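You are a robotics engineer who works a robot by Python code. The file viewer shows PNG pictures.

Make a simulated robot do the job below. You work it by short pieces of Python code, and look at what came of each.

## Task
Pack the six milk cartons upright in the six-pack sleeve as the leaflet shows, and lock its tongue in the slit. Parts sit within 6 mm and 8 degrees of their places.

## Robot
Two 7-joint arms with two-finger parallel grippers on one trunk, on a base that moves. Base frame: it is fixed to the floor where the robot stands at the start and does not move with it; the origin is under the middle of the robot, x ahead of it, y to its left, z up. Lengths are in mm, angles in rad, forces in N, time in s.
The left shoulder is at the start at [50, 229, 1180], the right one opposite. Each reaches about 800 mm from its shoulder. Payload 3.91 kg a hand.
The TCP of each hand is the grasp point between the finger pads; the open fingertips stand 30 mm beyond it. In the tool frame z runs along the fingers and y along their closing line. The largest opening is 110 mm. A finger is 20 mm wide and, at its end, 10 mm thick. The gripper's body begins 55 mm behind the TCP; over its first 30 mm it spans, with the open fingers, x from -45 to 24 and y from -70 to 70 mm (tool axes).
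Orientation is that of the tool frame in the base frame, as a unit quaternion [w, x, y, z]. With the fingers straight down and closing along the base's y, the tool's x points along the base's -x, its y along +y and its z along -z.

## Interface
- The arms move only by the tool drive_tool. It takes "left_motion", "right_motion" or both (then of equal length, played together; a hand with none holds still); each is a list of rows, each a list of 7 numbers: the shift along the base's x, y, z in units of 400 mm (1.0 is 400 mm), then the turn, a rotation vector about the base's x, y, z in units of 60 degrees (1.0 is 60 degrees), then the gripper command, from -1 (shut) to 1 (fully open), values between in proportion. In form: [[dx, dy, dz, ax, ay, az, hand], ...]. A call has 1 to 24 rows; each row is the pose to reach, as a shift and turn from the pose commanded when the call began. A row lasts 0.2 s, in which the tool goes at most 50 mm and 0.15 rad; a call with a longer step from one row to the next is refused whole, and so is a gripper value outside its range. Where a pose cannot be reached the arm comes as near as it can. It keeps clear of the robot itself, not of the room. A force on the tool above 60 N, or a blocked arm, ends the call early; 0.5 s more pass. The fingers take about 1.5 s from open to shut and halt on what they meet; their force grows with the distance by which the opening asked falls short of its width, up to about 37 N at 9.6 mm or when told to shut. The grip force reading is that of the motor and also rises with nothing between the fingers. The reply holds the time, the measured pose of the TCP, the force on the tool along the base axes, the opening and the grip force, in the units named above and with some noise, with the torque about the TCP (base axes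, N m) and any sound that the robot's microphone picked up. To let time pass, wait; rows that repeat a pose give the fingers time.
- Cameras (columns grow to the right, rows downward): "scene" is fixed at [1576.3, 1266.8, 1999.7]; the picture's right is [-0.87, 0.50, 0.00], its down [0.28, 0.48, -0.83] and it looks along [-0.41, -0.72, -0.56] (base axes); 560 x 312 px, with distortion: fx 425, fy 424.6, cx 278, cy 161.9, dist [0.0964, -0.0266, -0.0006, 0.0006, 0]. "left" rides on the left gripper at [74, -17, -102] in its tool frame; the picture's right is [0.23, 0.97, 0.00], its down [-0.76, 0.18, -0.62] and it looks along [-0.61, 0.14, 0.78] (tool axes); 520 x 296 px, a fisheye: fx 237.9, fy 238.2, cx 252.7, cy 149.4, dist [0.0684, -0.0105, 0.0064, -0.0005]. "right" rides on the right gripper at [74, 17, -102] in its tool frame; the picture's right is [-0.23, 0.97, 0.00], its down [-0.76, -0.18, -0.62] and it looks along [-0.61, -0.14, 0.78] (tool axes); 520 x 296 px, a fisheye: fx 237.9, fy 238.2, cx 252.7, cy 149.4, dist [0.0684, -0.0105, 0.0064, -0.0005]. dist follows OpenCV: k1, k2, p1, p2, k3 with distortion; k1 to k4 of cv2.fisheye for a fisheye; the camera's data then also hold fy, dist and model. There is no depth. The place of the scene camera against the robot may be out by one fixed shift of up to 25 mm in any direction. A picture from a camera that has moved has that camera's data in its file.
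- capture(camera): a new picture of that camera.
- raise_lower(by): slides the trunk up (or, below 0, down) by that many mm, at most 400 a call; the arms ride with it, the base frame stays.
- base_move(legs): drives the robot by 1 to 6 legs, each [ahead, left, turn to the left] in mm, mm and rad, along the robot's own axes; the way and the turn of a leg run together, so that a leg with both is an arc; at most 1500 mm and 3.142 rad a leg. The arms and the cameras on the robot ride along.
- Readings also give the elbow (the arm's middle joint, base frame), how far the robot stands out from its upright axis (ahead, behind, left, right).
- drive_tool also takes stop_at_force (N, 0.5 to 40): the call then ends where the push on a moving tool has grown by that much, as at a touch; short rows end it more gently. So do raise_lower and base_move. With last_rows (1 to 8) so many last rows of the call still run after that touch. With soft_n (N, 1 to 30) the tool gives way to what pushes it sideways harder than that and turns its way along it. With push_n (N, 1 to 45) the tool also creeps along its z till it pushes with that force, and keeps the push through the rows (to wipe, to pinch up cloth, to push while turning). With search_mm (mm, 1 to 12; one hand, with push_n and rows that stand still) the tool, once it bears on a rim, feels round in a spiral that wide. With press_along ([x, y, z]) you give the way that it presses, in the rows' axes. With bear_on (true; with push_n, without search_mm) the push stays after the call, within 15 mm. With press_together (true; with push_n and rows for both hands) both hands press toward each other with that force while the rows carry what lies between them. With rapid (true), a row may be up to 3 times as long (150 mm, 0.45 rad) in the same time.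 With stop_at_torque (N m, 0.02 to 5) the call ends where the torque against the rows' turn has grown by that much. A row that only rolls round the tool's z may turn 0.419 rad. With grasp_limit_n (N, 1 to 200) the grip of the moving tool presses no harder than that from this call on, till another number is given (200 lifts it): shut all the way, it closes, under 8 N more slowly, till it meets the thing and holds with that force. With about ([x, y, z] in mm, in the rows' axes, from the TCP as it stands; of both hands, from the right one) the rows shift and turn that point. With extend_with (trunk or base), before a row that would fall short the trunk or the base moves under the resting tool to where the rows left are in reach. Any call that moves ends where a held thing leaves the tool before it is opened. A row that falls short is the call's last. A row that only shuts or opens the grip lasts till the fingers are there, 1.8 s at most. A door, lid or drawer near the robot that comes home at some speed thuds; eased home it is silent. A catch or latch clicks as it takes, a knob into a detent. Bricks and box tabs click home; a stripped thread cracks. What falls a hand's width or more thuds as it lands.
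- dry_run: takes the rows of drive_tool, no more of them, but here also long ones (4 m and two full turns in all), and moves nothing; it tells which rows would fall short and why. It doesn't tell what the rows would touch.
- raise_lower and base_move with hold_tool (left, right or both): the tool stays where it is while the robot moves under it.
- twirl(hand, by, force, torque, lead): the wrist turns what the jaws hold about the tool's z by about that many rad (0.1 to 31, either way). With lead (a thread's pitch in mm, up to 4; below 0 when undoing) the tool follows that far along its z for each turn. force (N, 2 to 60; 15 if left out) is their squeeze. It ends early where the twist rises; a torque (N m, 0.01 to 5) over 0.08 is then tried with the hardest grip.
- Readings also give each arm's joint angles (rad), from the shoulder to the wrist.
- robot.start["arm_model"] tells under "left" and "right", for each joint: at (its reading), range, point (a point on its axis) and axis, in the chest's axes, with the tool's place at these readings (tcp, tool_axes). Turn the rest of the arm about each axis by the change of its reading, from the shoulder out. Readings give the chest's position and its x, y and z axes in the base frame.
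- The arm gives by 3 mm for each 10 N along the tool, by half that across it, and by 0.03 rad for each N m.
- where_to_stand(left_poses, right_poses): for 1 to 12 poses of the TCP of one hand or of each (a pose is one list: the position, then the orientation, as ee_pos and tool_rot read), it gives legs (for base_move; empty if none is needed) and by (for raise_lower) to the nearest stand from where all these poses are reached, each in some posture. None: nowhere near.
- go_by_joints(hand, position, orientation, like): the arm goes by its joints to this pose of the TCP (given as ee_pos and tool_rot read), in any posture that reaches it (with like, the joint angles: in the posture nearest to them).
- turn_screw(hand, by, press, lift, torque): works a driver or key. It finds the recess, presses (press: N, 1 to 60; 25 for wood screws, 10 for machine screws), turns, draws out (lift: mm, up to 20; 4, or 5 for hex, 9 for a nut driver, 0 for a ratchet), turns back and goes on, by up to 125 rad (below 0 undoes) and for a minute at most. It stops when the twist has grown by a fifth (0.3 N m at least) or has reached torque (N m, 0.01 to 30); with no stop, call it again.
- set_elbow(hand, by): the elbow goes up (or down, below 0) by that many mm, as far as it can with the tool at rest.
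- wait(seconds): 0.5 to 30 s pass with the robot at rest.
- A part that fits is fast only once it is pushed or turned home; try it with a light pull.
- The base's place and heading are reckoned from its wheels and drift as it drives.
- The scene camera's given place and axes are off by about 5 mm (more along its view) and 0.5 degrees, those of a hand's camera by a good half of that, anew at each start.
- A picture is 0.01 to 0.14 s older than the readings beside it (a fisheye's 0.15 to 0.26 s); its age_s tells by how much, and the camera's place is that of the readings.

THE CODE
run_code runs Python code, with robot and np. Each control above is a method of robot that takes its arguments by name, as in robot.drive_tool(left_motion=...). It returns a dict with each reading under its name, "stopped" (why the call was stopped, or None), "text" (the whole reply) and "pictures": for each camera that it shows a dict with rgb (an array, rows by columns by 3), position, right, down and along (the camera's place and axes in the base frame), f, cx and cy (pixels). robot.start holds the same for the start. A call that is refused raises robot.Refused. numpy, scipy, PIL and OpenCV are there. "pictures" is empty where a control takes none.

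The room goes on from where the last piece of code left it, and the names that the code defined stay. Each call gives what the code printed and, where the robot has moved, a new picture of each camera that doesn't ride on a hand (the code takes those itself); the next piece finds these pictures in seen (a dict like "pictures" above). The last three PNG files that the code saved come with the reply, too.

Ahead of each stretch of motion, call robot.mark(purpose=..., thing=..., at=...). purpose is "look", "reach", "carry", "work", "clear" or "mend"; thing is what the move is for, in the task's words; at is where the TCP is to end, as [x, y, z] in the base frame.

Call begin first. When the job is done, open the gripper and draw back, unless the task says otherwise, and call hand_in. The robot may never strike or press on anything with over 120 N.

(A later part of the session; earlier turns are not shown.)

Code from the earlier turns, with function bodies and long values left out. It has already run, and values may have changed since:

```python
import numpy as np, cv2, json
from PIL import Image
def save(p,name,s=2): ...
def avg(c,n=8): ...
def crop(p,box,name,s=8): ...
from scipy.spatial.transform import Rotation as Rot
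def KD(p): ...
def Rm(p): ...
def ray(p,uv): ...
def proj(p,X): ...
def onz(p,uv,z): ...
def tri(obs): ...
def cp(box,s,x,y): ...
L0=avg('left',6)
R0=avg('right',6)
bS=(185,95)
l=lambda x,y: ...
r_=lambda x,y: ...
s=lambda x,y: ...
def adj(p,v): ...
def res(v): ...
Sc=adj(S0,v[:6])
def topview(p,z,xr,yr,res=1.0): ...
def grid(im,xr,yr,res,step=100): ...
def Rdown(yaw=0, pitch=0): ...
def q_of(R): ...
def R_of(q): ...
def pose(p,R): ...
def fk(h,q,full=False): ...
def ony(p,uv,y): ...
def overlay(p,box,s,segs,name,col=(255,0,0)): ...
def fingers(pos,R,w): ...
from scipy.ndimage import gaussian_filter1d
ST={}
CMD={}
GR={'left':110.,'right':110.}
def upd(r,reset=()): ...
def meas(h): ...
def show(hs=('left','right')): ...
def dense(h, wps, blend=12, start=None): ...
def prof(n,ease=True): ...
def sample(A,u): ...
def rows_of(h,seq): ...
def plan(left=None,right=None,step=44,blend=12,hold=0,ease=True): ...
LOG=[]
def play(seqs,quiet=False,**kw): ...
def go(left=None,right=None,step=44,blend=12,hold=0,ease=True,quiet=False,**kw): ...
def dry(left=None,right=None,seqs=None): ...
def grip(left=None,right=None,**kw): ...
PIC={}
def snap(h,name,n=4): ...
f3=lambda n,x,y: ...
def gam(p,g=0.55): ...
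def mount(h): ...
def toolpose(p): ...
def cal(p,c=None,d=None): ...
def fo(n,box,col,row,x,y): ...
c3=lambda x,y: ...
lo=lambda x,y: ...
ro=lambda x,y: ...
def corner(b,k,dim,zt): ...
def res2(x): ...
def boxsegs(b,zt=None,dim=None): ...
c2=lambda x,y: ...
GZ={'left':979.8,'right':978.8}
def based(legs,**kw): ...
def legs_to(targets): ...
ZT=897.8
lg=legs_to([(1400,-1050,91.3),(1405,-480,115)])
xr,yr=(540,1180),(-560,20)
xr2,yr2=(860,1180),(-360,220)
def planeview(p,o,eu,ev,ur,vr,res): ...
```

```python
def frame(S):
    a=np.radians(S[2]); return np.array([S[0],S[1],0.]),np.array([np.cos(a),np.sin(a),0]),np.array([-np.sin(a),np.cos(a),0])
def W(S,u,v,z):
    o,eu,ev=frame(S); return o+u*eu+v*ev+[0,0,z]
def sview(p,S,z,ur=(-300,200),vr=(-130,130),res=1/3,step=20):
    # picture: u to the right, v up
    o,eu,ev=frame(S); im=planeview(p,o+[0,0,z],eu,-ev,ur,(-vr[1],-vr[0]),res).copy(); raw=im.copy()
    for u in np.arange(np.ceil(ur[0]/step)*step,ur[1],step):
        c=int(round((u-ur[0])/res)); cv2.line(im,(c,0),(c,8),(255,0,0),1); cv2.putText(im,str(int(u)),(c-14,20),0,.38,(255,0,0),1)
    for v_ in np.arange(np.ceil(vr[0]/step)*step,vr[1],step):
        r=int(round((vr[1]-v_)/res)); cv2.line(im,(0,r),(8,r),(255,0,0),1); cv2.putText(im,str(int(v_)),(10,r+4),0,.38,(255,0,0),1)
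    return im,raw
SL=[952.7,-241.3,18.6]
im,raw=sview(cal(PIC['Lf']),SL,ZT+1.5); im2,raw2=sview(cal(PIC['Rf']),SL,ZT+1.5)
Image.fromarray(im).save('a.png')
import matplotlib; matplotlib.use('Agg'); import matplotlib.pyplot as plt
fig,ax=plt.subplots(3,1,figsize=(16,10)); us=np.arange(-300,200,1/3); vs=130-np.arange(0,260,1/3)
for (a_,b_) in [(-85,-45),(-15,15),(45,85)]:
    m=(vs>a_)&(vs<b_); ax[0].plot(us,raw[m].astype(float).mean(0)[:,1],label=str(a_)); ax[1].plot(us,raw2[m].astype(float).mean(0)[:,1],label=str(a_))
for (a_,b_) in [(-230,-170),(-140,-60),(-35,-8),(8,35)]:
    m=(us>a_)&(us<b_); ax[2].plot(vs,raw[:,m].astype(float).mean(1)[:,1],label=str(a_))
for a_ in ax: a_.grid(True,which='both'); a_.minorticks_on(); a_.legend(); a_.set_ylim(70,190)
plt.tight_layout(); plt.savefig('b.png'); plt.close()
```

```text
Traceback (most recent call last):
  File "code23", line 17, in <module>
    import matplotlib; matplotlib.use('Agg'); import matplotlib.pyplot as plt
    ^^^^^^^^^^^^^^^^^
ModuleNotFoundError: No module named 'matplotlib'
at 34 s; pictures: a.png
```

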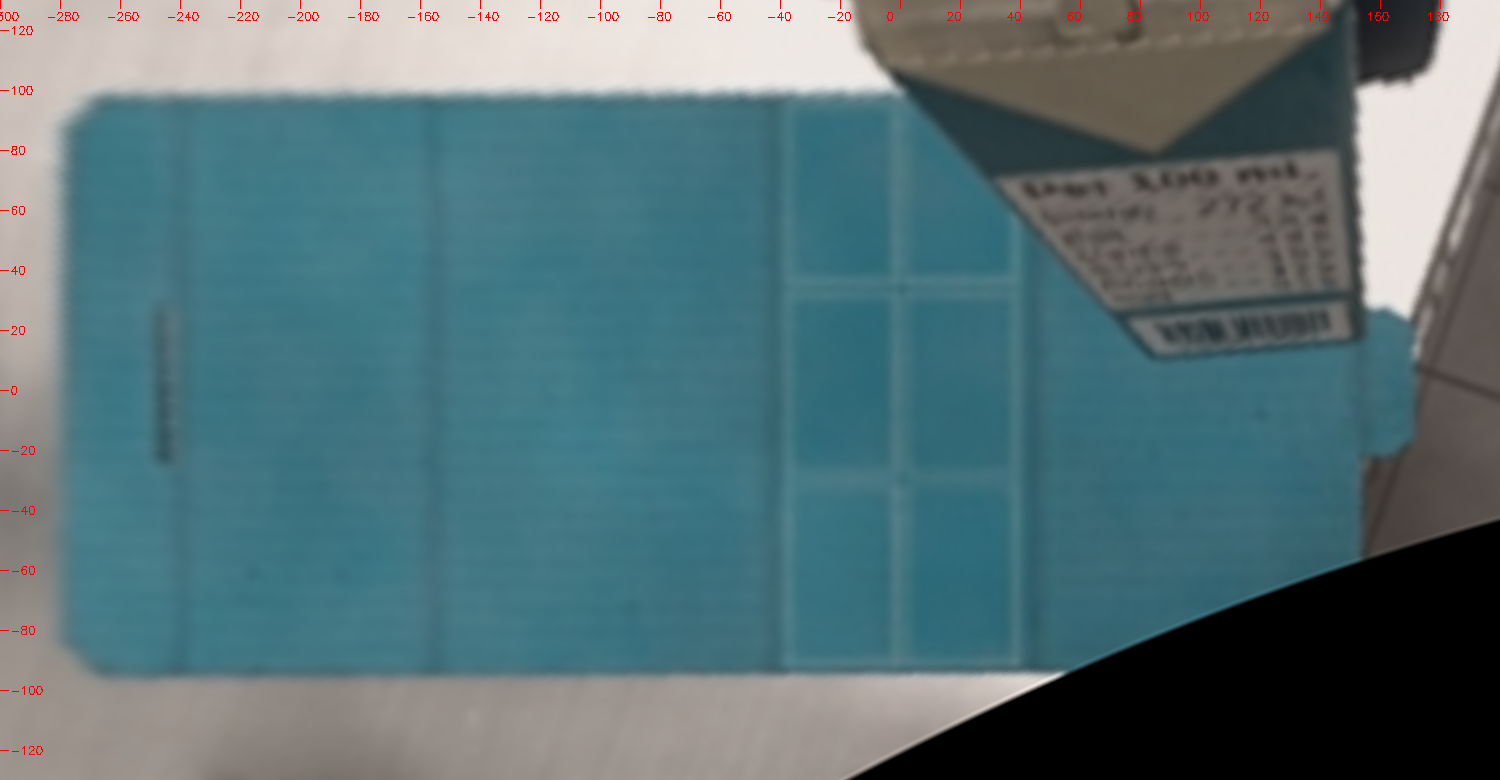

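```python
from scipy.signal import find_peaks
def peaks(xs,pr,prom=1.5):
    pr=gaussian_filter1d(pr,2); 
    lo_=[round(xs[i],1) for i in find_peaks(-pr,prominence=prom)[0]]; hi=[round(xs[i],1) for i in find_peaks(pr,prominence=prom)[0]]
    return 'dark',[float(a) for a in lo_],'light',[float(a) for a in hi]
us=np.arange(-300,200,1/3); vs=130-np.arange(0,260,1/3)
for (a_,b_) in [(-85,-45),(-15,8),(45,85)]:
    m=(vs>a_)&(vs<b_); print('L v',a_,peaks(us,raw[m].astype(float).mean(0)[:,1])); print('R v',a_,peaks(us,raw2[m].astype(float).mean(0)[:,1]))
def teal(a): a=a.astype(float); return (a[...,2]+a[...,1])/2-a[...,0]
def edges(xs,pr):
    pr=gaussian_filter1d(pr,1); th=np.percentile(pr,70)/2; i=np.where((pr[:-1]-th)*(pr[1:]-th)<0)[0]; return [float(round(xs[j],1)) for j in i]
for (a_,b_) in [(-230,-170),(-140,-60),(-35,-8),(8,35),(60,140)]:
    m=(us>a_)&(us<b_); print('u',a_,edges(vs,teal(raw[:,m]).mean(1)),edges(vs,teal(raw2[:,m]).mean(1)),peaks(vs,raw[:,m].astype(float).mean(1)[:,1],3))
m=(vs>-10)&(vs<10); print(edges(us,teal(raw[m]).mean(0)),edges(us,teal(raw2[m]).mean(0)))
a=overlay(gam(PIC['Lf'],.7),(205,35,325,150),7,[],None); b=overlay(gam(PIC['Rf'],.7),(165,45,335,160),7,[],None)
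Image.fromarray(a).save('a.png'); Image.fromarray(b).save('b.png')
```

```text
L v -85 ('dark', [-276.0, -239.3, -204.0, -155.3, -69.3, -42.3, -6.0, 34.0, 44.7], 'light', [-288.3, -268.3, -232.3, -165.3, -147.0, -50.0, -37.0, -1.0, 38.3, 52.0])
R v -85 ('dark', [152.0, 179.7], 'light', [85.7, 163.3, 188.3])
L v -15 ('dark', [-262.0, -246.0, -181.0, -155.0, -42.3, -6.0, 7.0, 44.3, 120.3, 153.7, 174.7], 'light', [-295.0, -252.7, -209.3, -164.7, -111.0, -37.0, -1.3, 38.3, 83.7, 124.7, 160.3])
R v -15 ('dark', [40.3, 116.7, 150.0, 169.7], 'light', [33.7, 79.3, 121.7, 157.3])
L v 45 ('dark', [-273.3, -240.0, -220.3, -155.3, -42.7, -6.7, 33.0, 43.7, 57.0, 66.0, 80.3, 92.7, 102.7, 119.7, 130.3, 139.7, 149.7], 'light', [-295.0, -247.3, -231.3, -163.7, -147.0, -37.0, -1.0, 38.3, 53.0, 62.7, 75.3, 85.7, 96.0, 107.7, 126.3, 135.7, 144.3, 157.7])
R v 45 ('dark', [-14.7, 6.0, 41.0, 125.7, 149.0], 'light', [-30.3, -5.0, 33.0, 105.3, 143.0, 172.7])
u -230 [97.3, -94.3] [] ('dark', [94.3, -1.7, -93.3], 'light', [63.7, -74.7, -100.3])
u -140 [97.7, -94.0] [101.3] ('dark', [95.0, 42.7, -92.7], 'light', [92.0, -15.0, -112.0])
u -35 [97.3, -93.3] [100.0, 9.3] ('dark', [68.7, 1.0, -70.0, -92.7], 'light', [104.0, 36.3, -29.7, -90.3, -98.0])
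u 8 [84.0, -93.0] [98.0, -24.0] ('dark', [120.3, 93.7, -7.7, -71.7, -92.3], 'light', [126.7, 110.7, 36.7, -29.0, -90.0, -97.3])
u 60 [16.3, -78.7] [98.3, -65.7] ('dark', [81.0, 71.3, 58.7, 45.7, 36.0, 28.3, 20.7], 'light', [74.0, 65.7, 54.3, 43.0, 33.3, 24.7, 2.0])
[-278.7, 170.3] [-10.3, 168.0]
at 34 s; pictures: a.png, b.png
```

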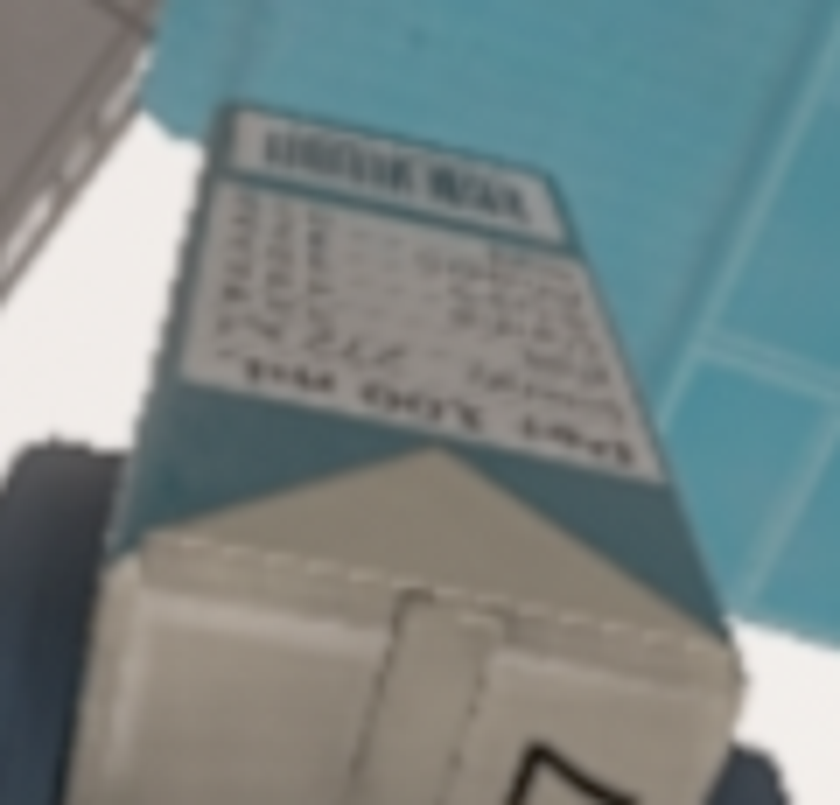

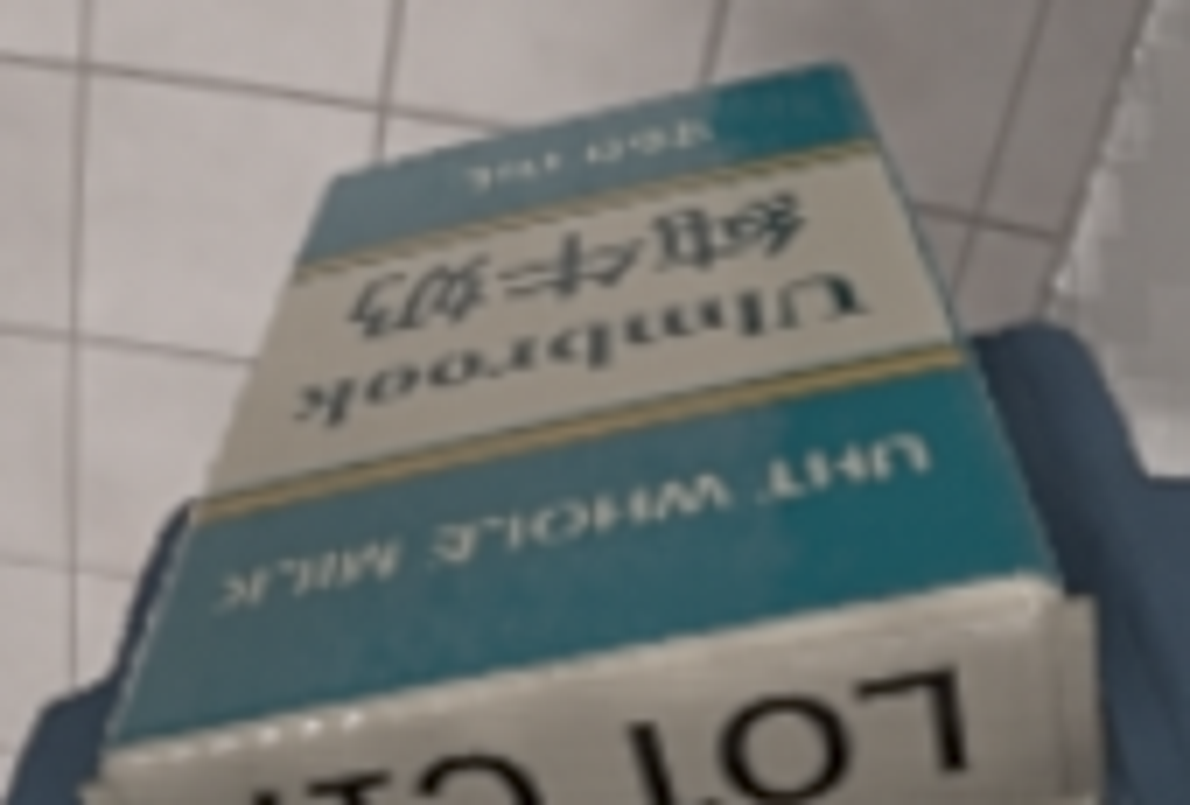

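```python
DIM=np.array([63.,40.,105.])
def intool(p,uv,zt):
    q=cal(p); pt,Rt=q['tool']; d=ray(q,uv)@Rt; o=Rt.T@(q['position']-pt); return o+d*((zt-o[2])/d[:,2])[:,None]
print('left bottom',intool(PIC['Lf'],[cp((205,35),7,217,99),cp((205,35),7,552,176)],82))
print('left top',intool(PIC['Lf'],[cp((205,35),7,107,560),cp((205,35),7,742,668)],82-105))
print('right bottom',intool(PIC['Rf'],[cp((165,45),7,332,178),cp((165,45),7,848,57)],81))
print('right top',intool(PIC['Rf'],[cp((165,45),7,100,765),cp((165,45),7,1063,583)],81-105))
SL=[*W(SL,0.8,2.2,0)[:2],18.65]; print(SL)
```

```text
left bottom [[ 29.83 -19.62  82.  ]
 [ 29.7   19.22  82.  ]]
left top [[ 30.18 -19.73 -23.  ]
 [ 31.41  18.17 -23.  ]]
right bottom [[ 21.46 -29.64  81.  ]
 [ 21.88  30.45  81.  ]]
right top [[ 21.   -29.46 -24.  ]
 [ 20.93  30.53 -24.  ]]
[np.float64(952.756504247552), np.float64(-238.95974205054046), 18.65]
at 34 s; pictures: none, as the robot has not moved
```

```python
def fwd(y): return np.array([np.cos(np.radians(y)),np.sin(np.radians(y)),0])
_play=play
def play(seqs,quiet=False,**kw):
    n=len(next(iter(seqs.values()))); nc=-(-n//24); sz=-(-n//nc)
    for i in range(0,n,sz):
        a={h+'_motion':rows_of(h,s[i:i+sz]) for h,s in seqs.items()}
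        r=robot.drive_tool(**a,**kw); upd(r); LOG.append(r['text'])
        extra=[ln for ln in r['text'].split('\n') if not ln.startswith(('time_s','left_','right_','trunk travel','robot x','stands out','chest ','left joints allow','right joints allow'))]
        if extra: print('  >>',extra)
        for h,s in seqs.items():
            p,R,w=s[min(i+sz,n)-1]; CMD[h]=(p,R); GR[h]=w
        if r['stopped']:
            upd(r,tuple(seqs)); break
    if not quiet: show(tuple(seqs))
    return r
yaw=SL[2]+90
tgt=W(SL,-20.7,0,GZ['left']+2)-1.5*fwd(yaw); print(tgt)
robot.mark(purpose='carry',thing='milk carton, middle of the back row',at=tgt.tolist())
wl=[(tgt+[15,5,45],Rdown(yaw),None),(tgt+[0,0,12],None,None)]
dry(wl); go(wl,blend=15)
snap('left','Lp1')
def sleevesegs(S,z):
    sg=[[W(S,-280,-96,z),W(S,153,-96,z),W(S,153,96,z),W(S,-280,96,z),W(S,-280,-96,z)]]
    for u in (-240.3,-156,-43.3,43.6): sg.append([W(S,u,-96,z),W(S,u,96,z)])
    sg+= [[W(S,0,-96,z),W(S,0,96,z)],[W(S,-43,32,z),W(S,43,32,z)],[W(S,-43,-32,z),W(S,43,-32,z)],[W(S,153,-25,z),W(S,170,-25,z),W(S,170,25,z),W(S,153,25,z)]]
    return sg
overlay(cal(PIC['Lp1']),(0,0,520,220),3,sleevesegs(SL,ZT+1.5),'a.png')
im,raw=sview(cal(PIC['Lp1']),SL,ZT+1.5); Image.fromarray(im).save('b.png')
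```

```text
[ 933.62 -247.    981.8 ]
dry: every row is in reach
t 36.2 stopped: None base [1412.1, -484.6, 1.981] chest z 1176.3 []
  left [ 933.  -249.   996.1] err [-0.62 -2.    2.3 ] [-0.  -0.3  0.3] F [-0.3, 0.2, -3.3] T [-0.03, 0.02, -0.04] w 39.8 gf 18.4 q [1.796, 1.25, -1.808, 1.927, -1.51, 1.524, -2.553]
at 36 s; pictures: scene, a.png, b.png
```

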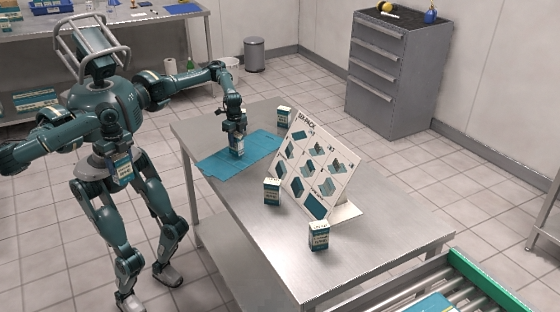

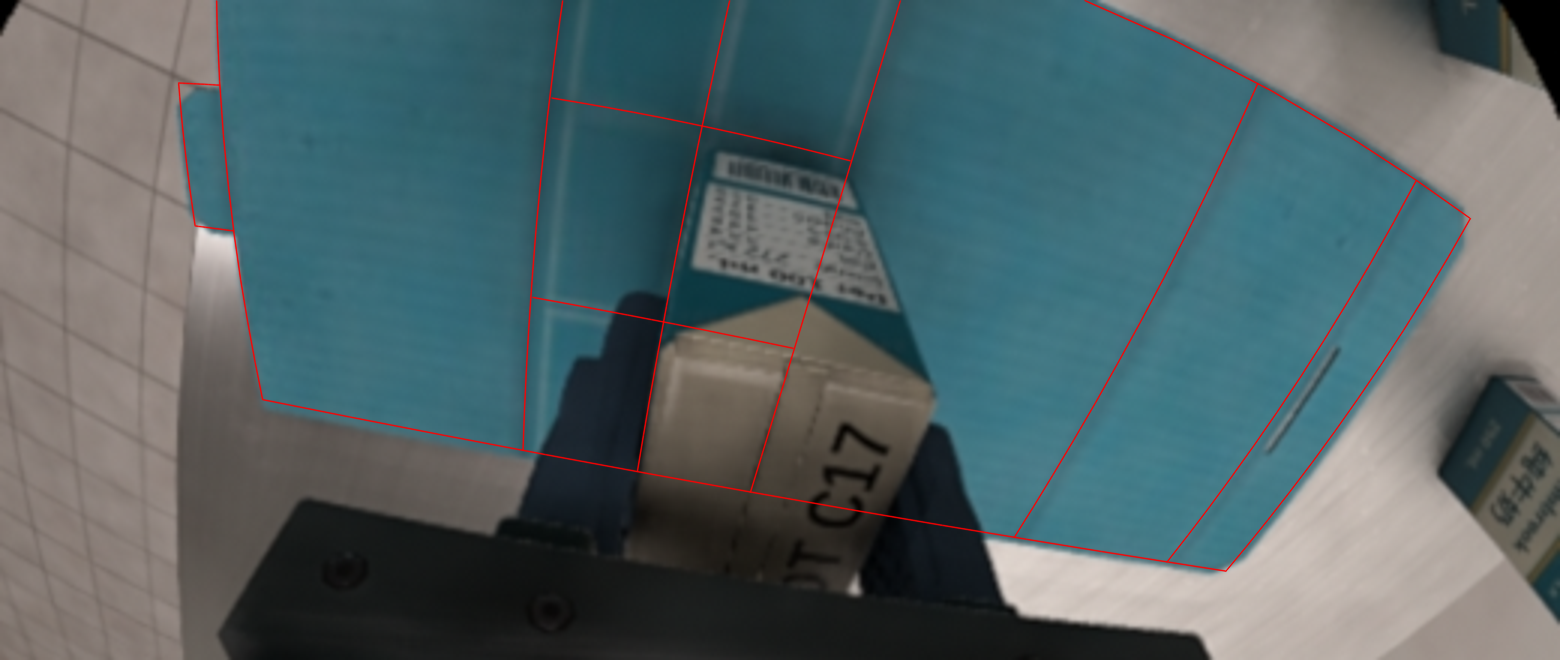

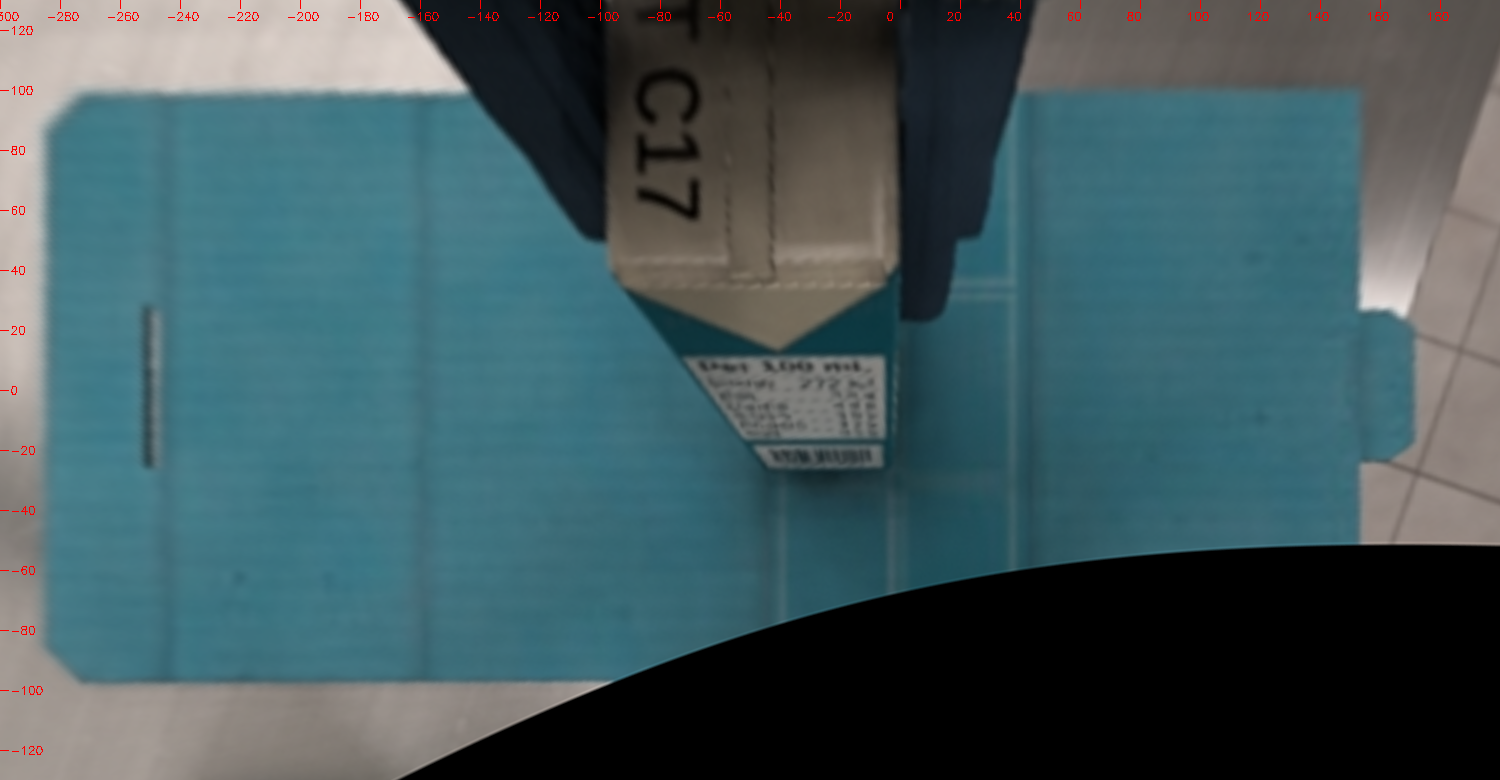

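```python
def S_of(S,p):
    o,eu,ev=frame(S); d=np.array(p)-o; return np.array([d@eu,d@ev,d[2]])
pt,Rt=toolpose(PIC['Lp1']); cb=pt+Rt@[-1.5,-0.2,82]; print('tool',pt,'carton bottom in sleeve',S_of(SL,cb),'yaw',np.degrees(np.arctan2(-Rt[1,0],-Rt[0,0])))
o,eu,ev=frame(SL); cur=S_of(SL,cb); d=(-0.9-20.6-cur[0])*eu+(0.1-cur[1])*ev; print(d)
p0=CMD['left'][0]+d
def touch(h,wps,f=3,step=5,**kw):
    return go(**{h:wps},step=step,ease=False,blend=0,stop_at_force=f,**kw)
touch('left',[(p0+[0,0,-4],None,None),(p0+[0,0,-18],None,None)],f=2.5,step=3)
```

```text
tool [ 931.08 -247.    997.09] carton bottom in sleeve [-22.73   0.85 915.09] yaw 109.05902650672502
[ 1.4  -0.32  0.  ]
  >> ["stopped in row 8 (left hand): the force on the tool changed by as much as was asked; the commanded pose now lies on the row's line, as far along as the tool got"]
t 38.2 stopped: stopped in row 8 (left hand): the force on the tool changed by as much as was asked; the commanded pose now lies on the row's line, as far along as the tool got base [1412.1, -484.6, 1.981] chest z 1176.3 []
  left [ 934.2 -246.6  980.2] err [0. 0. 0.] [0. 0. 0.] F [-0.3, -0.1, -1.7] T [0.03, -0.02, -0.01] w 39.8 gf 18.1 q [1.765, 1.243, -1.817, 1.927, -1.532, 1.491, -2.546]
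at 38 s; pictures: scene
```

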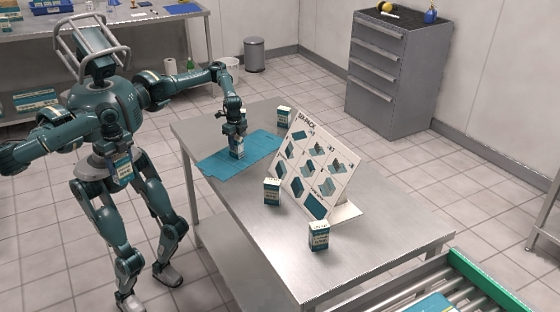

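```python
snap('left','Lp2'); print(toolpose(PIC['Lp2'])[0])
for z in (898,900,902):
    im,raw=sview(cal(PIC['Lp2']),SL,z)
    m=(us>-230)&(us<-170); m2=(vs>-10)&(vs<10); m3=(vs>-55)&(vs<-40)
    print(z,edges(vs,teal(raw[:,m]).mean(1)),edges(us,teal(raw[m2]).mean(0)),peaks(us,raw[m3].astype(float).mean(0)[:,1]))
im,raw=sview(cal(PIC['Lp2']),SL,901,(-80,80),(-70,60),1/8,10); Image.fromarray(im).save('b.png')
```

```text
[ 933.8  -246.85  980.37]
898 [96.0, -98.0] [-281.7, -248.3, -244.7, -60.0, -2.7, 1.0, 4.0, 171.3] ('dark', [-282.3, -242.3, -203.3, -157.3, -43.0, -7.3, 7.7, 44.3, 132.0, 152.0, 158.0], 'light', [-277.3, -233.7, -173.0, -149.7, -38.0, -1.7, 38.3, 120.3, 148.0, 155.7, 177.0])
900 [94.0, -97.7] [-278.7, -245.7, -242.0, -59.7, -2.7, 1.3, 4.0, 169.3] ('dark', [-279.3, -239.7, -201.0, -155.7, -42.7, -7.3, 7.3, 44.0, 150.3, 156.3], 'light', [-293.7, -274.3, -231.0, -171.3, -148.0, -37.7, -1.7, 38.0, 146.7, 154.0, 175.0])
902 [92.3, -97.7] [-275.7, -243.0, -239.7, -59.0, -2.7, 1.3, 3.7, 167.7] ('dark', [-284.0, -237.3, -196.0, -154.0, -42.0, -7.3, 7.3, 43.3, 148.7, 155.0, 196.0], 'light', [-290.7, -271.3, -228.7, -169.7, -146.3, -37.3, -1.7, 37.7, 145.0, 152.3, 173.0])
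at 38 s; pictures: b.png
```

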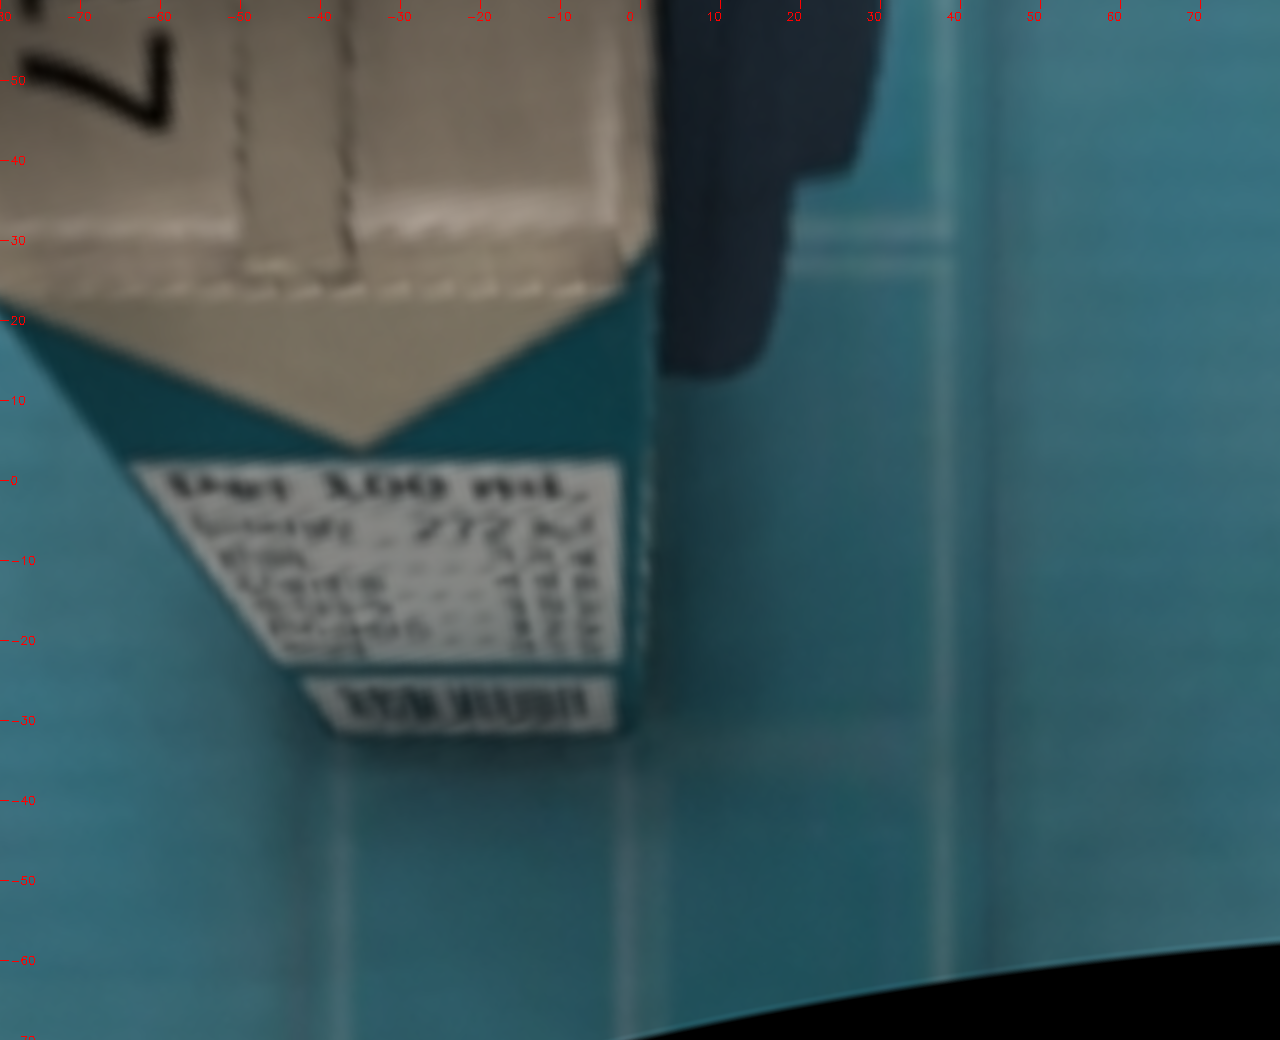

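```python
print('edge',onz(cal(PIC['Lp2']),[c3(200,236),c3(182,400),c3(200,590)],898))
print('edge Lf',onz(cal(PIC['Lf']),[c3(676,155),c3(560,325),c3(432,520)],898))
print('edge Rf',onz(cal(PIC['Rf']),[c3(1372,150),c3(1250,372),c3(1145,516)],898))
Fc=onz(cal(PIC['Lf']),[c3(1402,68),c3(1398,160),c3(1440,58)],898); print('F',Fc)
Ec=onz(cal(PIC['Lf']),[c3(1424,356),c3(1386,417)],898); print('E',Ec)
SL0=[*W(SL,0,-1,0)[:2],18.65]; SL1=[1035,-140,89.]
def spath(t):
    a=1-(1-t)**1.5
    return [SL0[0]+(SL1[0]-SL0[0])*t,SL0[1]+(SL1[1]-SL0[1])*a,SL0[2]+(SL1[2]-SL0[2])*t]
def clear(S,pts):
    out=[]
    for p in pts:
        u,v_,_=S_of(S,[p[0],p[1],0]); out.append(np.hypot(max(-280-u,u-171,0),max(abs(v_)-96,0)))
    return np.round(out)
for t in np.linspace(0,1,11):
    S=spath(t); print(round(t,1),np.round(S),clear(S,[(838,-472),(790,-441),(961,90),(985,115),(866,-68),(866,0)]),'fingers',W(S,-65,0,0)[:2],W(S,-185,0,0)[:2])
```

```text
edge [[1096.06 -170.15  898.  ]
 [1097.76  -95.24  898.  ]
 [1088.21   31.6   898.  ]]
edge Lf [[1104.74 -163.44  898.  ]
 [1105.93  -46.31  898.  ]
 [1113.84  149.58  898.  ]]
edge Rf [[1101.32 -163.06  898.  ]
 [1105.7    -3.8   898.  ]
 [1118.11  128.22  898.  ]]
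F [[ 836.62 -472.22  898.  ]
 [ 789.32 -441.45  898.  ]
 [ 820.92 -499.74  898.  ]]
E [[ 625.99 -398.05  898.  ]
 [ 599.4  -349.03  898.  ]]
0.0 [ 953. -240.   19.] [ 87.  42. 214. 230.  95. 159.] fingers [ 891.49 -260.69] [ 777.79 -299.07]
0.1 [ 961. -225.   26.] [ 73.  24. 188. 200.  87. 148.] fingers [ 902.69 -253.47] [ 794.55 -305.49]
0.2 [ 969. -211.   33.] [ 52.   0. 162. 171.  81. 138.] fingers [ 914.78 -246.62] [ 813.82 -311.49]
0.3 [ 978. -199.   40.] [ 25.  19. 136. 145.  76. 128.] fingers [ 927.68 -240.08] [ 835.43 -316.82]
0.4 [ 986. -186.   47.] [ 29.  40. 112. 121.  72. 119.] fingers [ 941.34 -233.81] [ 859.18 -321.27]
0.5 [ 994. -175.   54.] [ 52.  55.  90. 101.  71. 111.] fingers [ 955.67 -227.79] [ 884.84 -324.66]
0.6 [1002. -165.   61.] [ 68.  64.  72.  86.  70. 103.] fingers [ 970.58 -222.05] [ 912.15 -326.86]
0.7 [1010. -156.   68.] [77. 67. 57. 77. 71. 97.] fingers [ 985.96 -216.64] [ 940.81 -327.82]
0.8 [1019. -149.   75.] [79. 78. 50. 75. 72. 90.] fingers [1001.72 -211.7 ] [ 970.52 -327.57]
0.9 [1027. -143.   82.] [ 85. 108.  51.  79.  74.  83.] fingers [1017.72 -207.52] [1000.95 -326.34]
1.0 [1035. -140.   89.] [110. 146.  58.  83.  74.  75.] fingers [1033.87 -204.99] [1031.77 -324.97]
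at 38 s; pictures: none, as the robot has not moved
```

```python
SL1=[1031,-140,89.]
def spath(t):
    a=1-(1-t)**3; b=1-(1-t)**2; c=t**1.25
    return [SL0[0]+(SL1[0]-SL0[0])*b,SL0[1]+(SL1[1]-SL0[1])*a,SL0[2]+(SL1[2]-SL0[2])*c]
print(np.min([clear(spath(t),[(837,-472),(789,-441),(961,90),(985,115),(866,-68),(866,0)]) for t in np.linspace(0,1,60)],0))
robot.mark(purpose='clear',thing='milk carton',at=(CMD['left'][0]+[0,0,70]).tolist())
grip(left=56,quiet=True)
pp=W(SL0,-125,0,936)
robot.mark(purpose='reach',thing='six-pack sleeve',at=pp.tolist())
p=CMD['left'][0]
go([(p+[0,0,72],None,62),(W(SL0,-125,0,1052),Rdown(SL0[2]+90),110),(pp,None,110)],blend=9,step=36)
snap('left','Lp3')
im,raw=sview(cal(PIC['Lp3']),SL0,899.7); Image.fromarray(im).save('b.png')
touch('left',[(pp+[0,0,-14],None,None)],f=4,step=2)
```

```text
[57. 33. 44. 63. 63. 71.]
t 41.6 stopped: None base [1412.1, -484.6, 1.981] chest z 1178.5 []
  left [ 835.9 -281.   938.4] err [ 1.26 -1.12  2.4 ] [-0.1  0.1 -0.1] F [-0.2, -0.7, -0.5] T [-0.04, 0.01, 0.03] w 110.1 gf 0.1 q [1.646, 1.356, -1.819, 1.7, -1.58, 1.396, -2.887]
  >> ["stopped in row 6 (left hand): the force on the tool changed by as much as was asked; the commanded pose now lies on the row's line, as far along as the tool got"]
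t 43.4 stopped: stopped in row 6 (left hand): the force on the tool changed by as much as was asked; the commanded pose now lies on the row's line, as far along as the tool got base [1412.1, -484.6, 1.981] chest z 1178.5 []
  left [ 835.8 -280.1  931.2] err [0. 0. 0.] [0. 0. 0.] F [0.1, 0.4, 0.3] T [-0.04, -0.1, -0.02] w 110.1 gf 0.1 q [1.632, 1.353, -1.82, 1.691, -1.583, 1.381, -2.892]
at 43 s; pictures: scene, b.png
```

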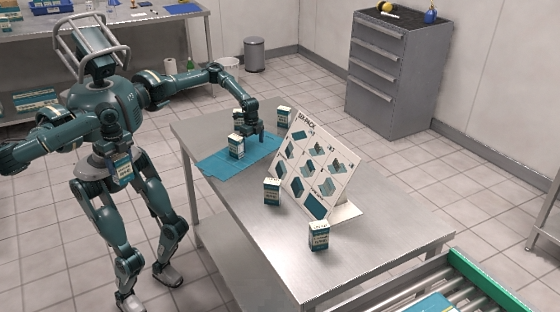

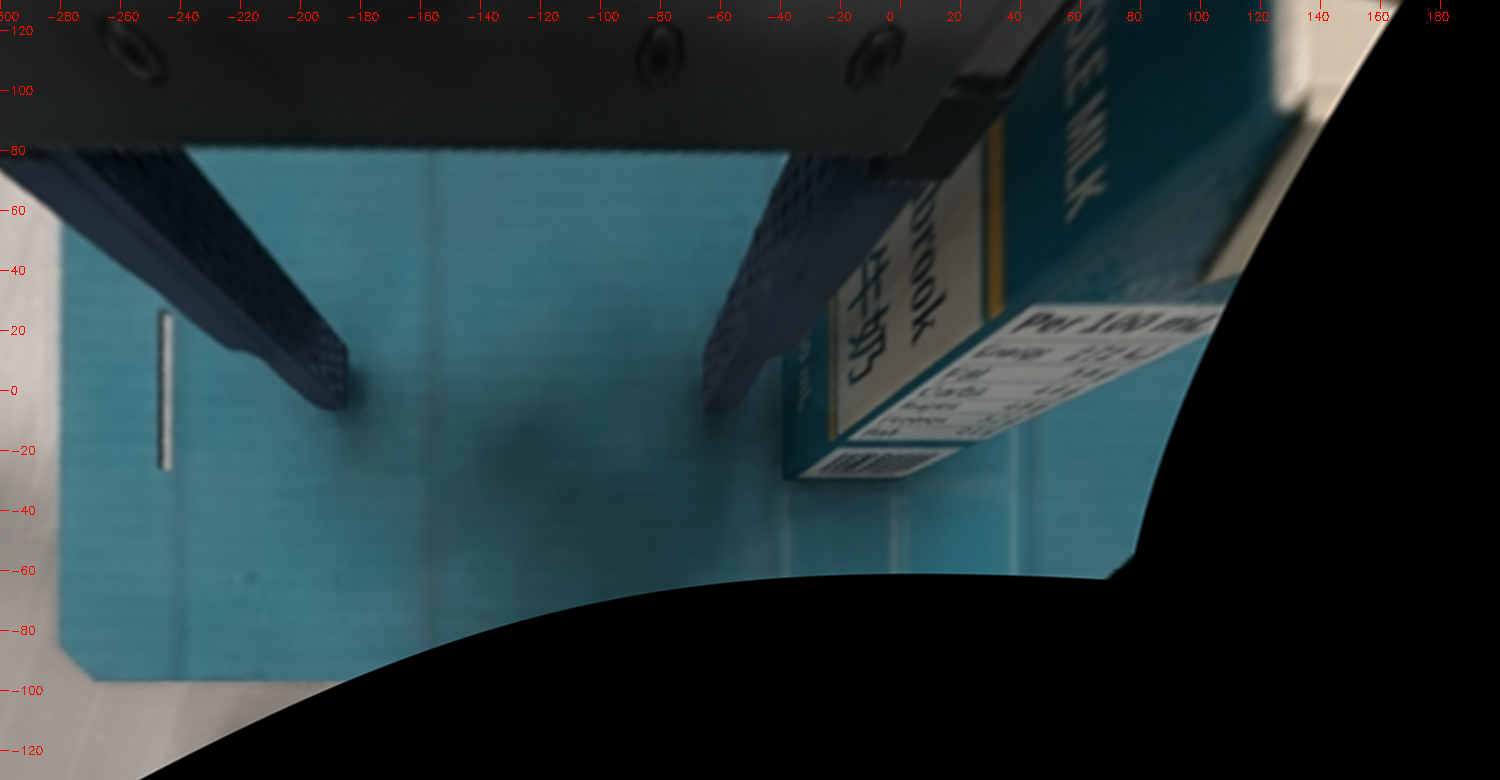

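```python
def dragseq(ts,t0):
    p0,R0=CMD['left']; S0_=spath(t0); u,v_,z=S_of(S0_,p0); out=[]
    for t in ts:
        S=spath(t); out.append((W(S,u,v_,z),Rot.from_euler('z',S[2]-S0_[2],degrees=True).as_matrix()@R0,110))
    return out
robot.mark(purpose='work',thing='six-pack sleeve, slide its side over the table edge',at=W(SL1,-125,0,930).tolist())
full=dragseq(np.linspace(0,1,20),0); dry(seqs={'left':full})
ts=[0,0,0]+list(np.array([0.01,0.03,0.06,0.10,0.14,0.18,0.22,0.26,0.29,0.3]))
play({'left':dragseq(ts,0)},push_n=20)
snap('left','Ld1')
im,raw=sview(cal(PIC['Ld1']),spath(0.3),900); Image.fromarray(im).save('b.png')
```

```text
dry: every row is in reach
t 46.4 stopped: None base [1412.0, -484.6, 1.981] chest z 1179.3 []
  left [ 886.4 -243.6  933.9] err [-4.29  0.95  2.7 ] [ 0.5  0.4 -0.6] F [-8.5, -2.6, 19.3] T [-0.08, 0.04, -0.27] w 109.2 gf 0.0 q [1.604, 1.246, -1.792, 1.768, -1.606, 1.374, -2.442]
at 46 s; pictures: scene, b.png
```

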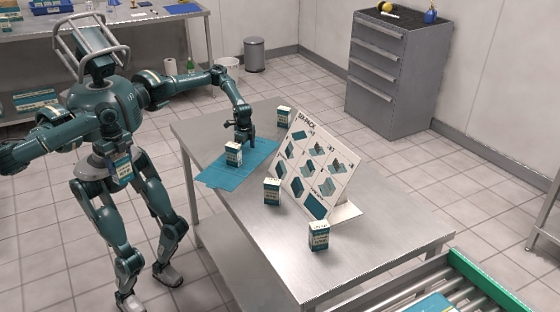

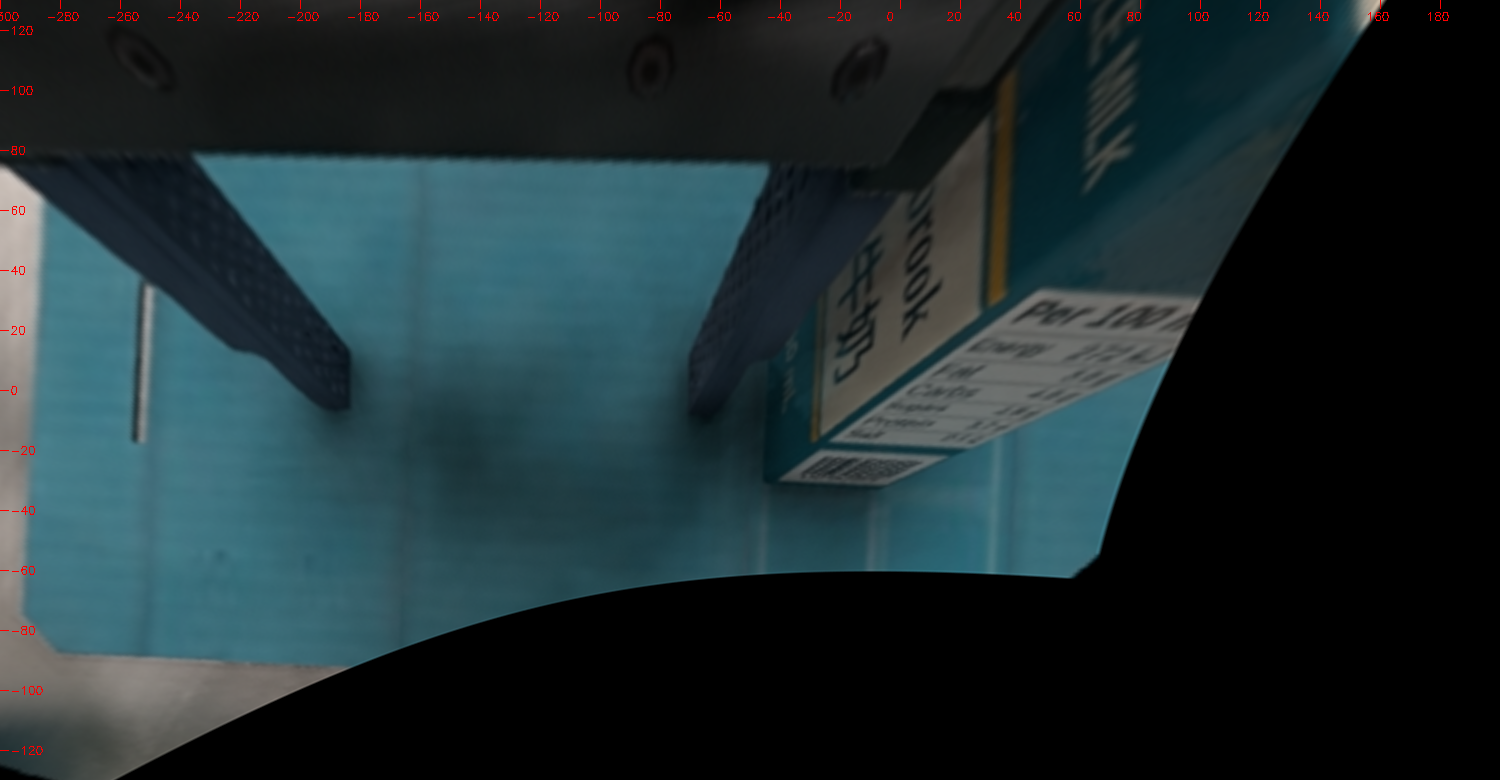

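```python
ts=0.3+0.7*prof(20)
play({'left':dragseq(ts,0.3)},push_n=26)
snap('left','Ld2')
im,raw=sview(cal(PIC['Ld2']),SL1,900); Image.fromarray(im).save('b.png')
crop(gam(PIC['Ld2'],.7),(0,0,520,296),'a.png',3)
```

```text
t 50.8 stopped: None base [1412.0, -484.6, 1.981] chest z 1179.4 []
  left [1025.4 -262.2  931.2] err [-4.02  1.76  0.  ] [ 0.   0.9 -1.3] F [-9.9, -0.3, 26.4] T [-0.42, 0.2, -0.63] w 109.8 gf 0.0 q [1.543, 1.168, -1.747, 2.178, -1.71, 1.421, -1.0]
at 51 s; pictures: scene, b.png, a.png
```

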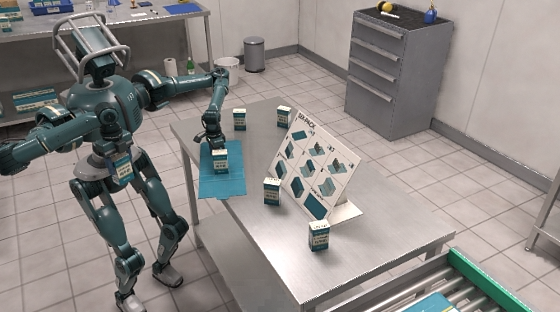

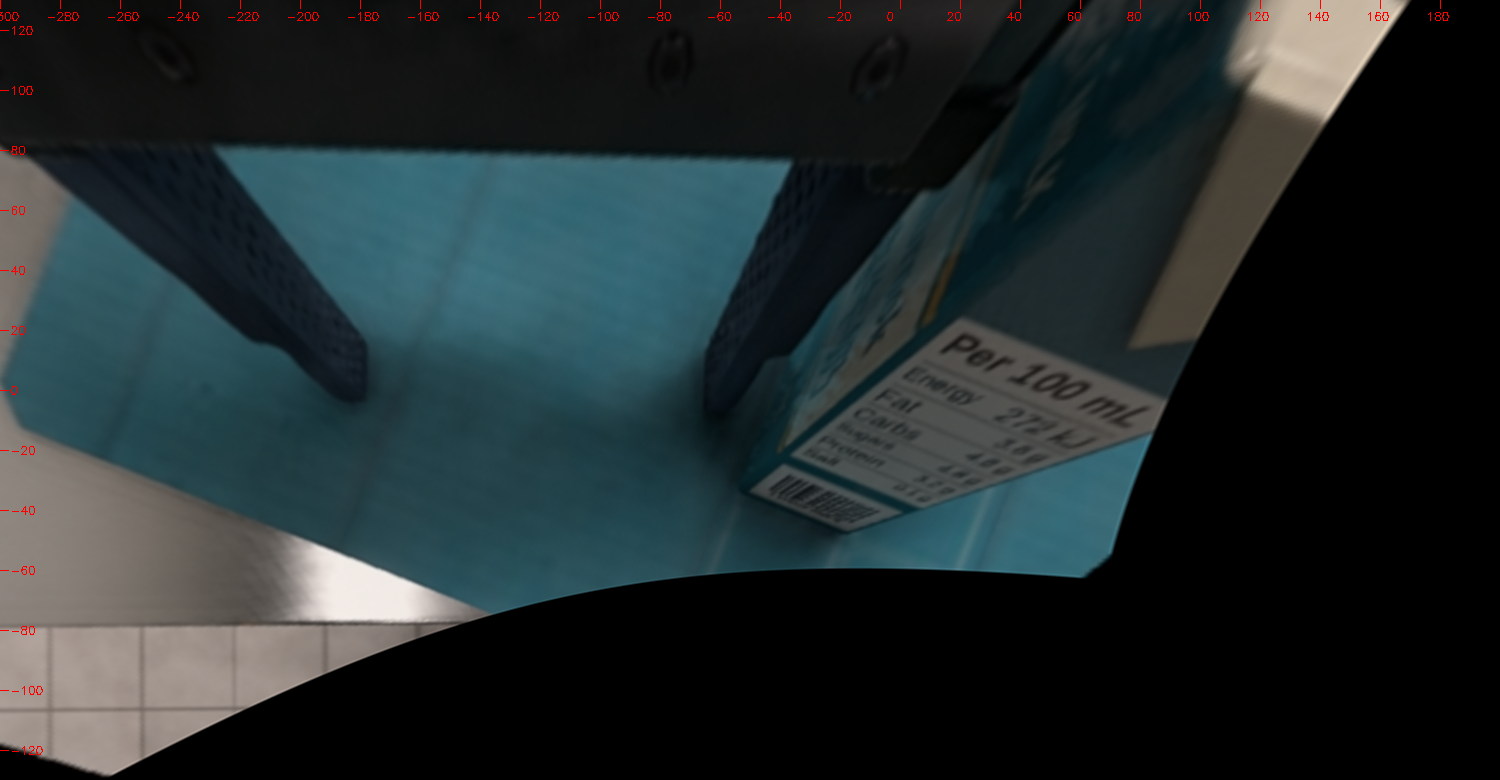

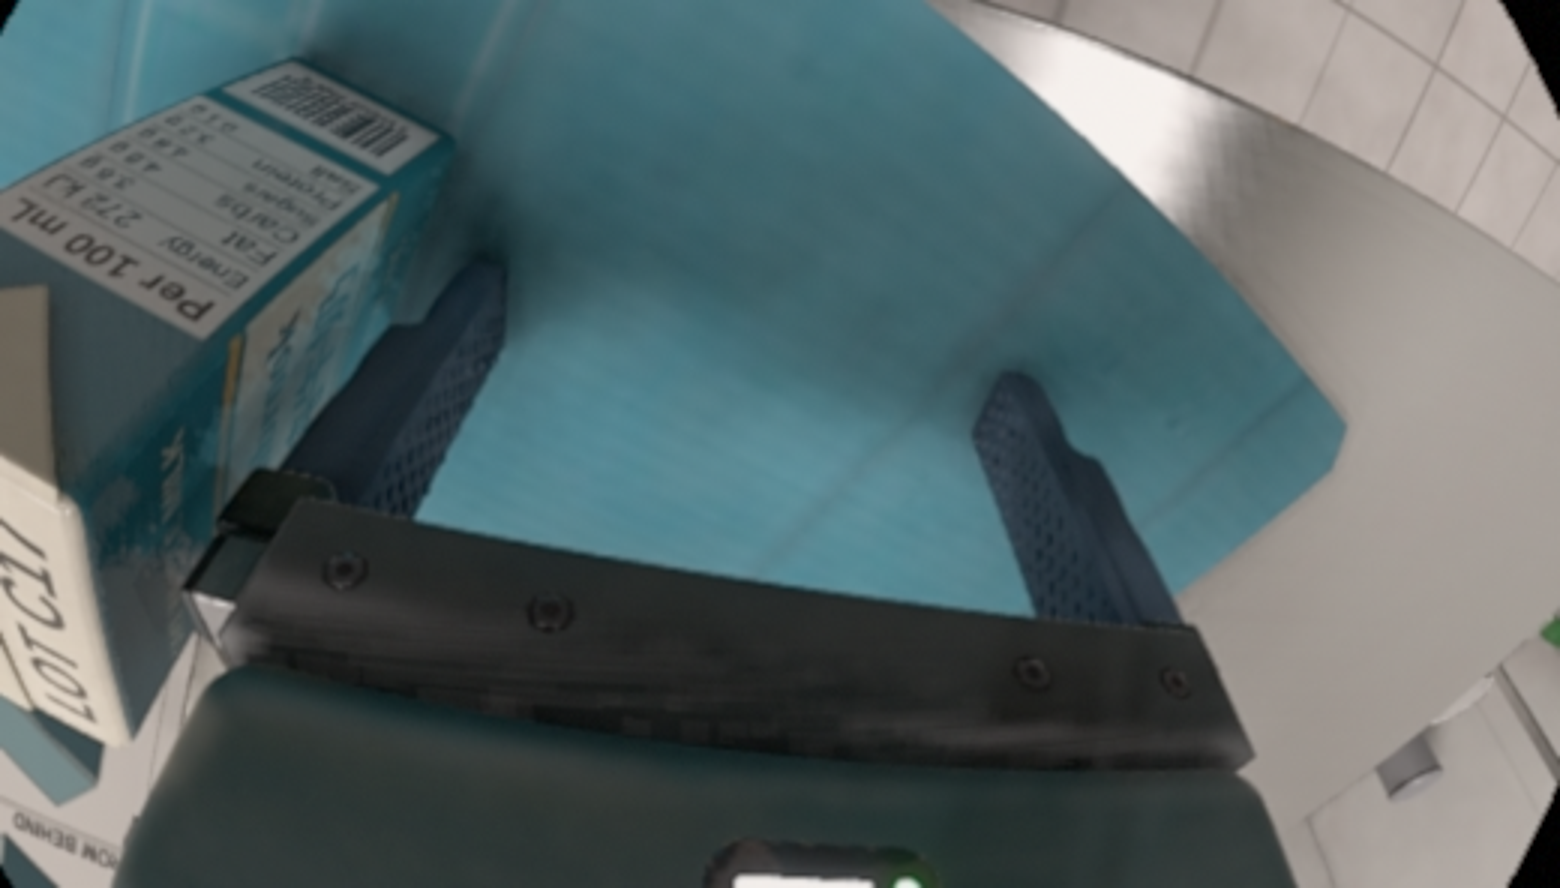

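```python
Snow=[*W(SL1,-5.5,-23.2,0)[:2],SL1[2]-21.7]; SL2=[*W(SL1,-5,-5,0)[:2],89.4]; print(Snow,SL2)
robot.mark(purpose='mend',thing='six-pack sleeve, reseat the fingertips',at=W(Snow,-165,0,931).tolist())
# the commanded pose lies about 8 mm under the measured one after the press
CMD['left']=(CMD['left'][0]+[0,0,-7.5],CMD['left'][1])
p=CMD['left'][0]
go([(p+[-3,0,15],None,None),(W(Snow,-165,0,939),Rdown(Snow[2]+90),None),(W(Snow,-165,0,933),None,None)],step=22,blend=4)
snap('left','Ld3')
im,raw=sview(cal(PIC['Ld3']),Snow,900); Image.fromarray(im).save('b.png')
```

```text
[np.float64(1054.1004782922232), np.float64(-145.90405815270512), 67.3] [np.float64(1035.9119764435957), np.float64(-145.0865005079684), 89.4]
t 53.1 stopped: None base [1412.1, -484.6, 1.981] chest z 1178.3 []
  left [ 989.5 -299.   932.4] err [-0.93 -0.88 -0.6 ] [ 0.   0.  -0.1] F [-0.6, 0.7, 3.3] T [-0.2, 0.05, -0.02] w 109.8 gf 0.0 q [1.532, 1.354, -1.74, 2.21, -1.703, 1.41, -1.513]
at 53 s; pictures: scene, b.png
```

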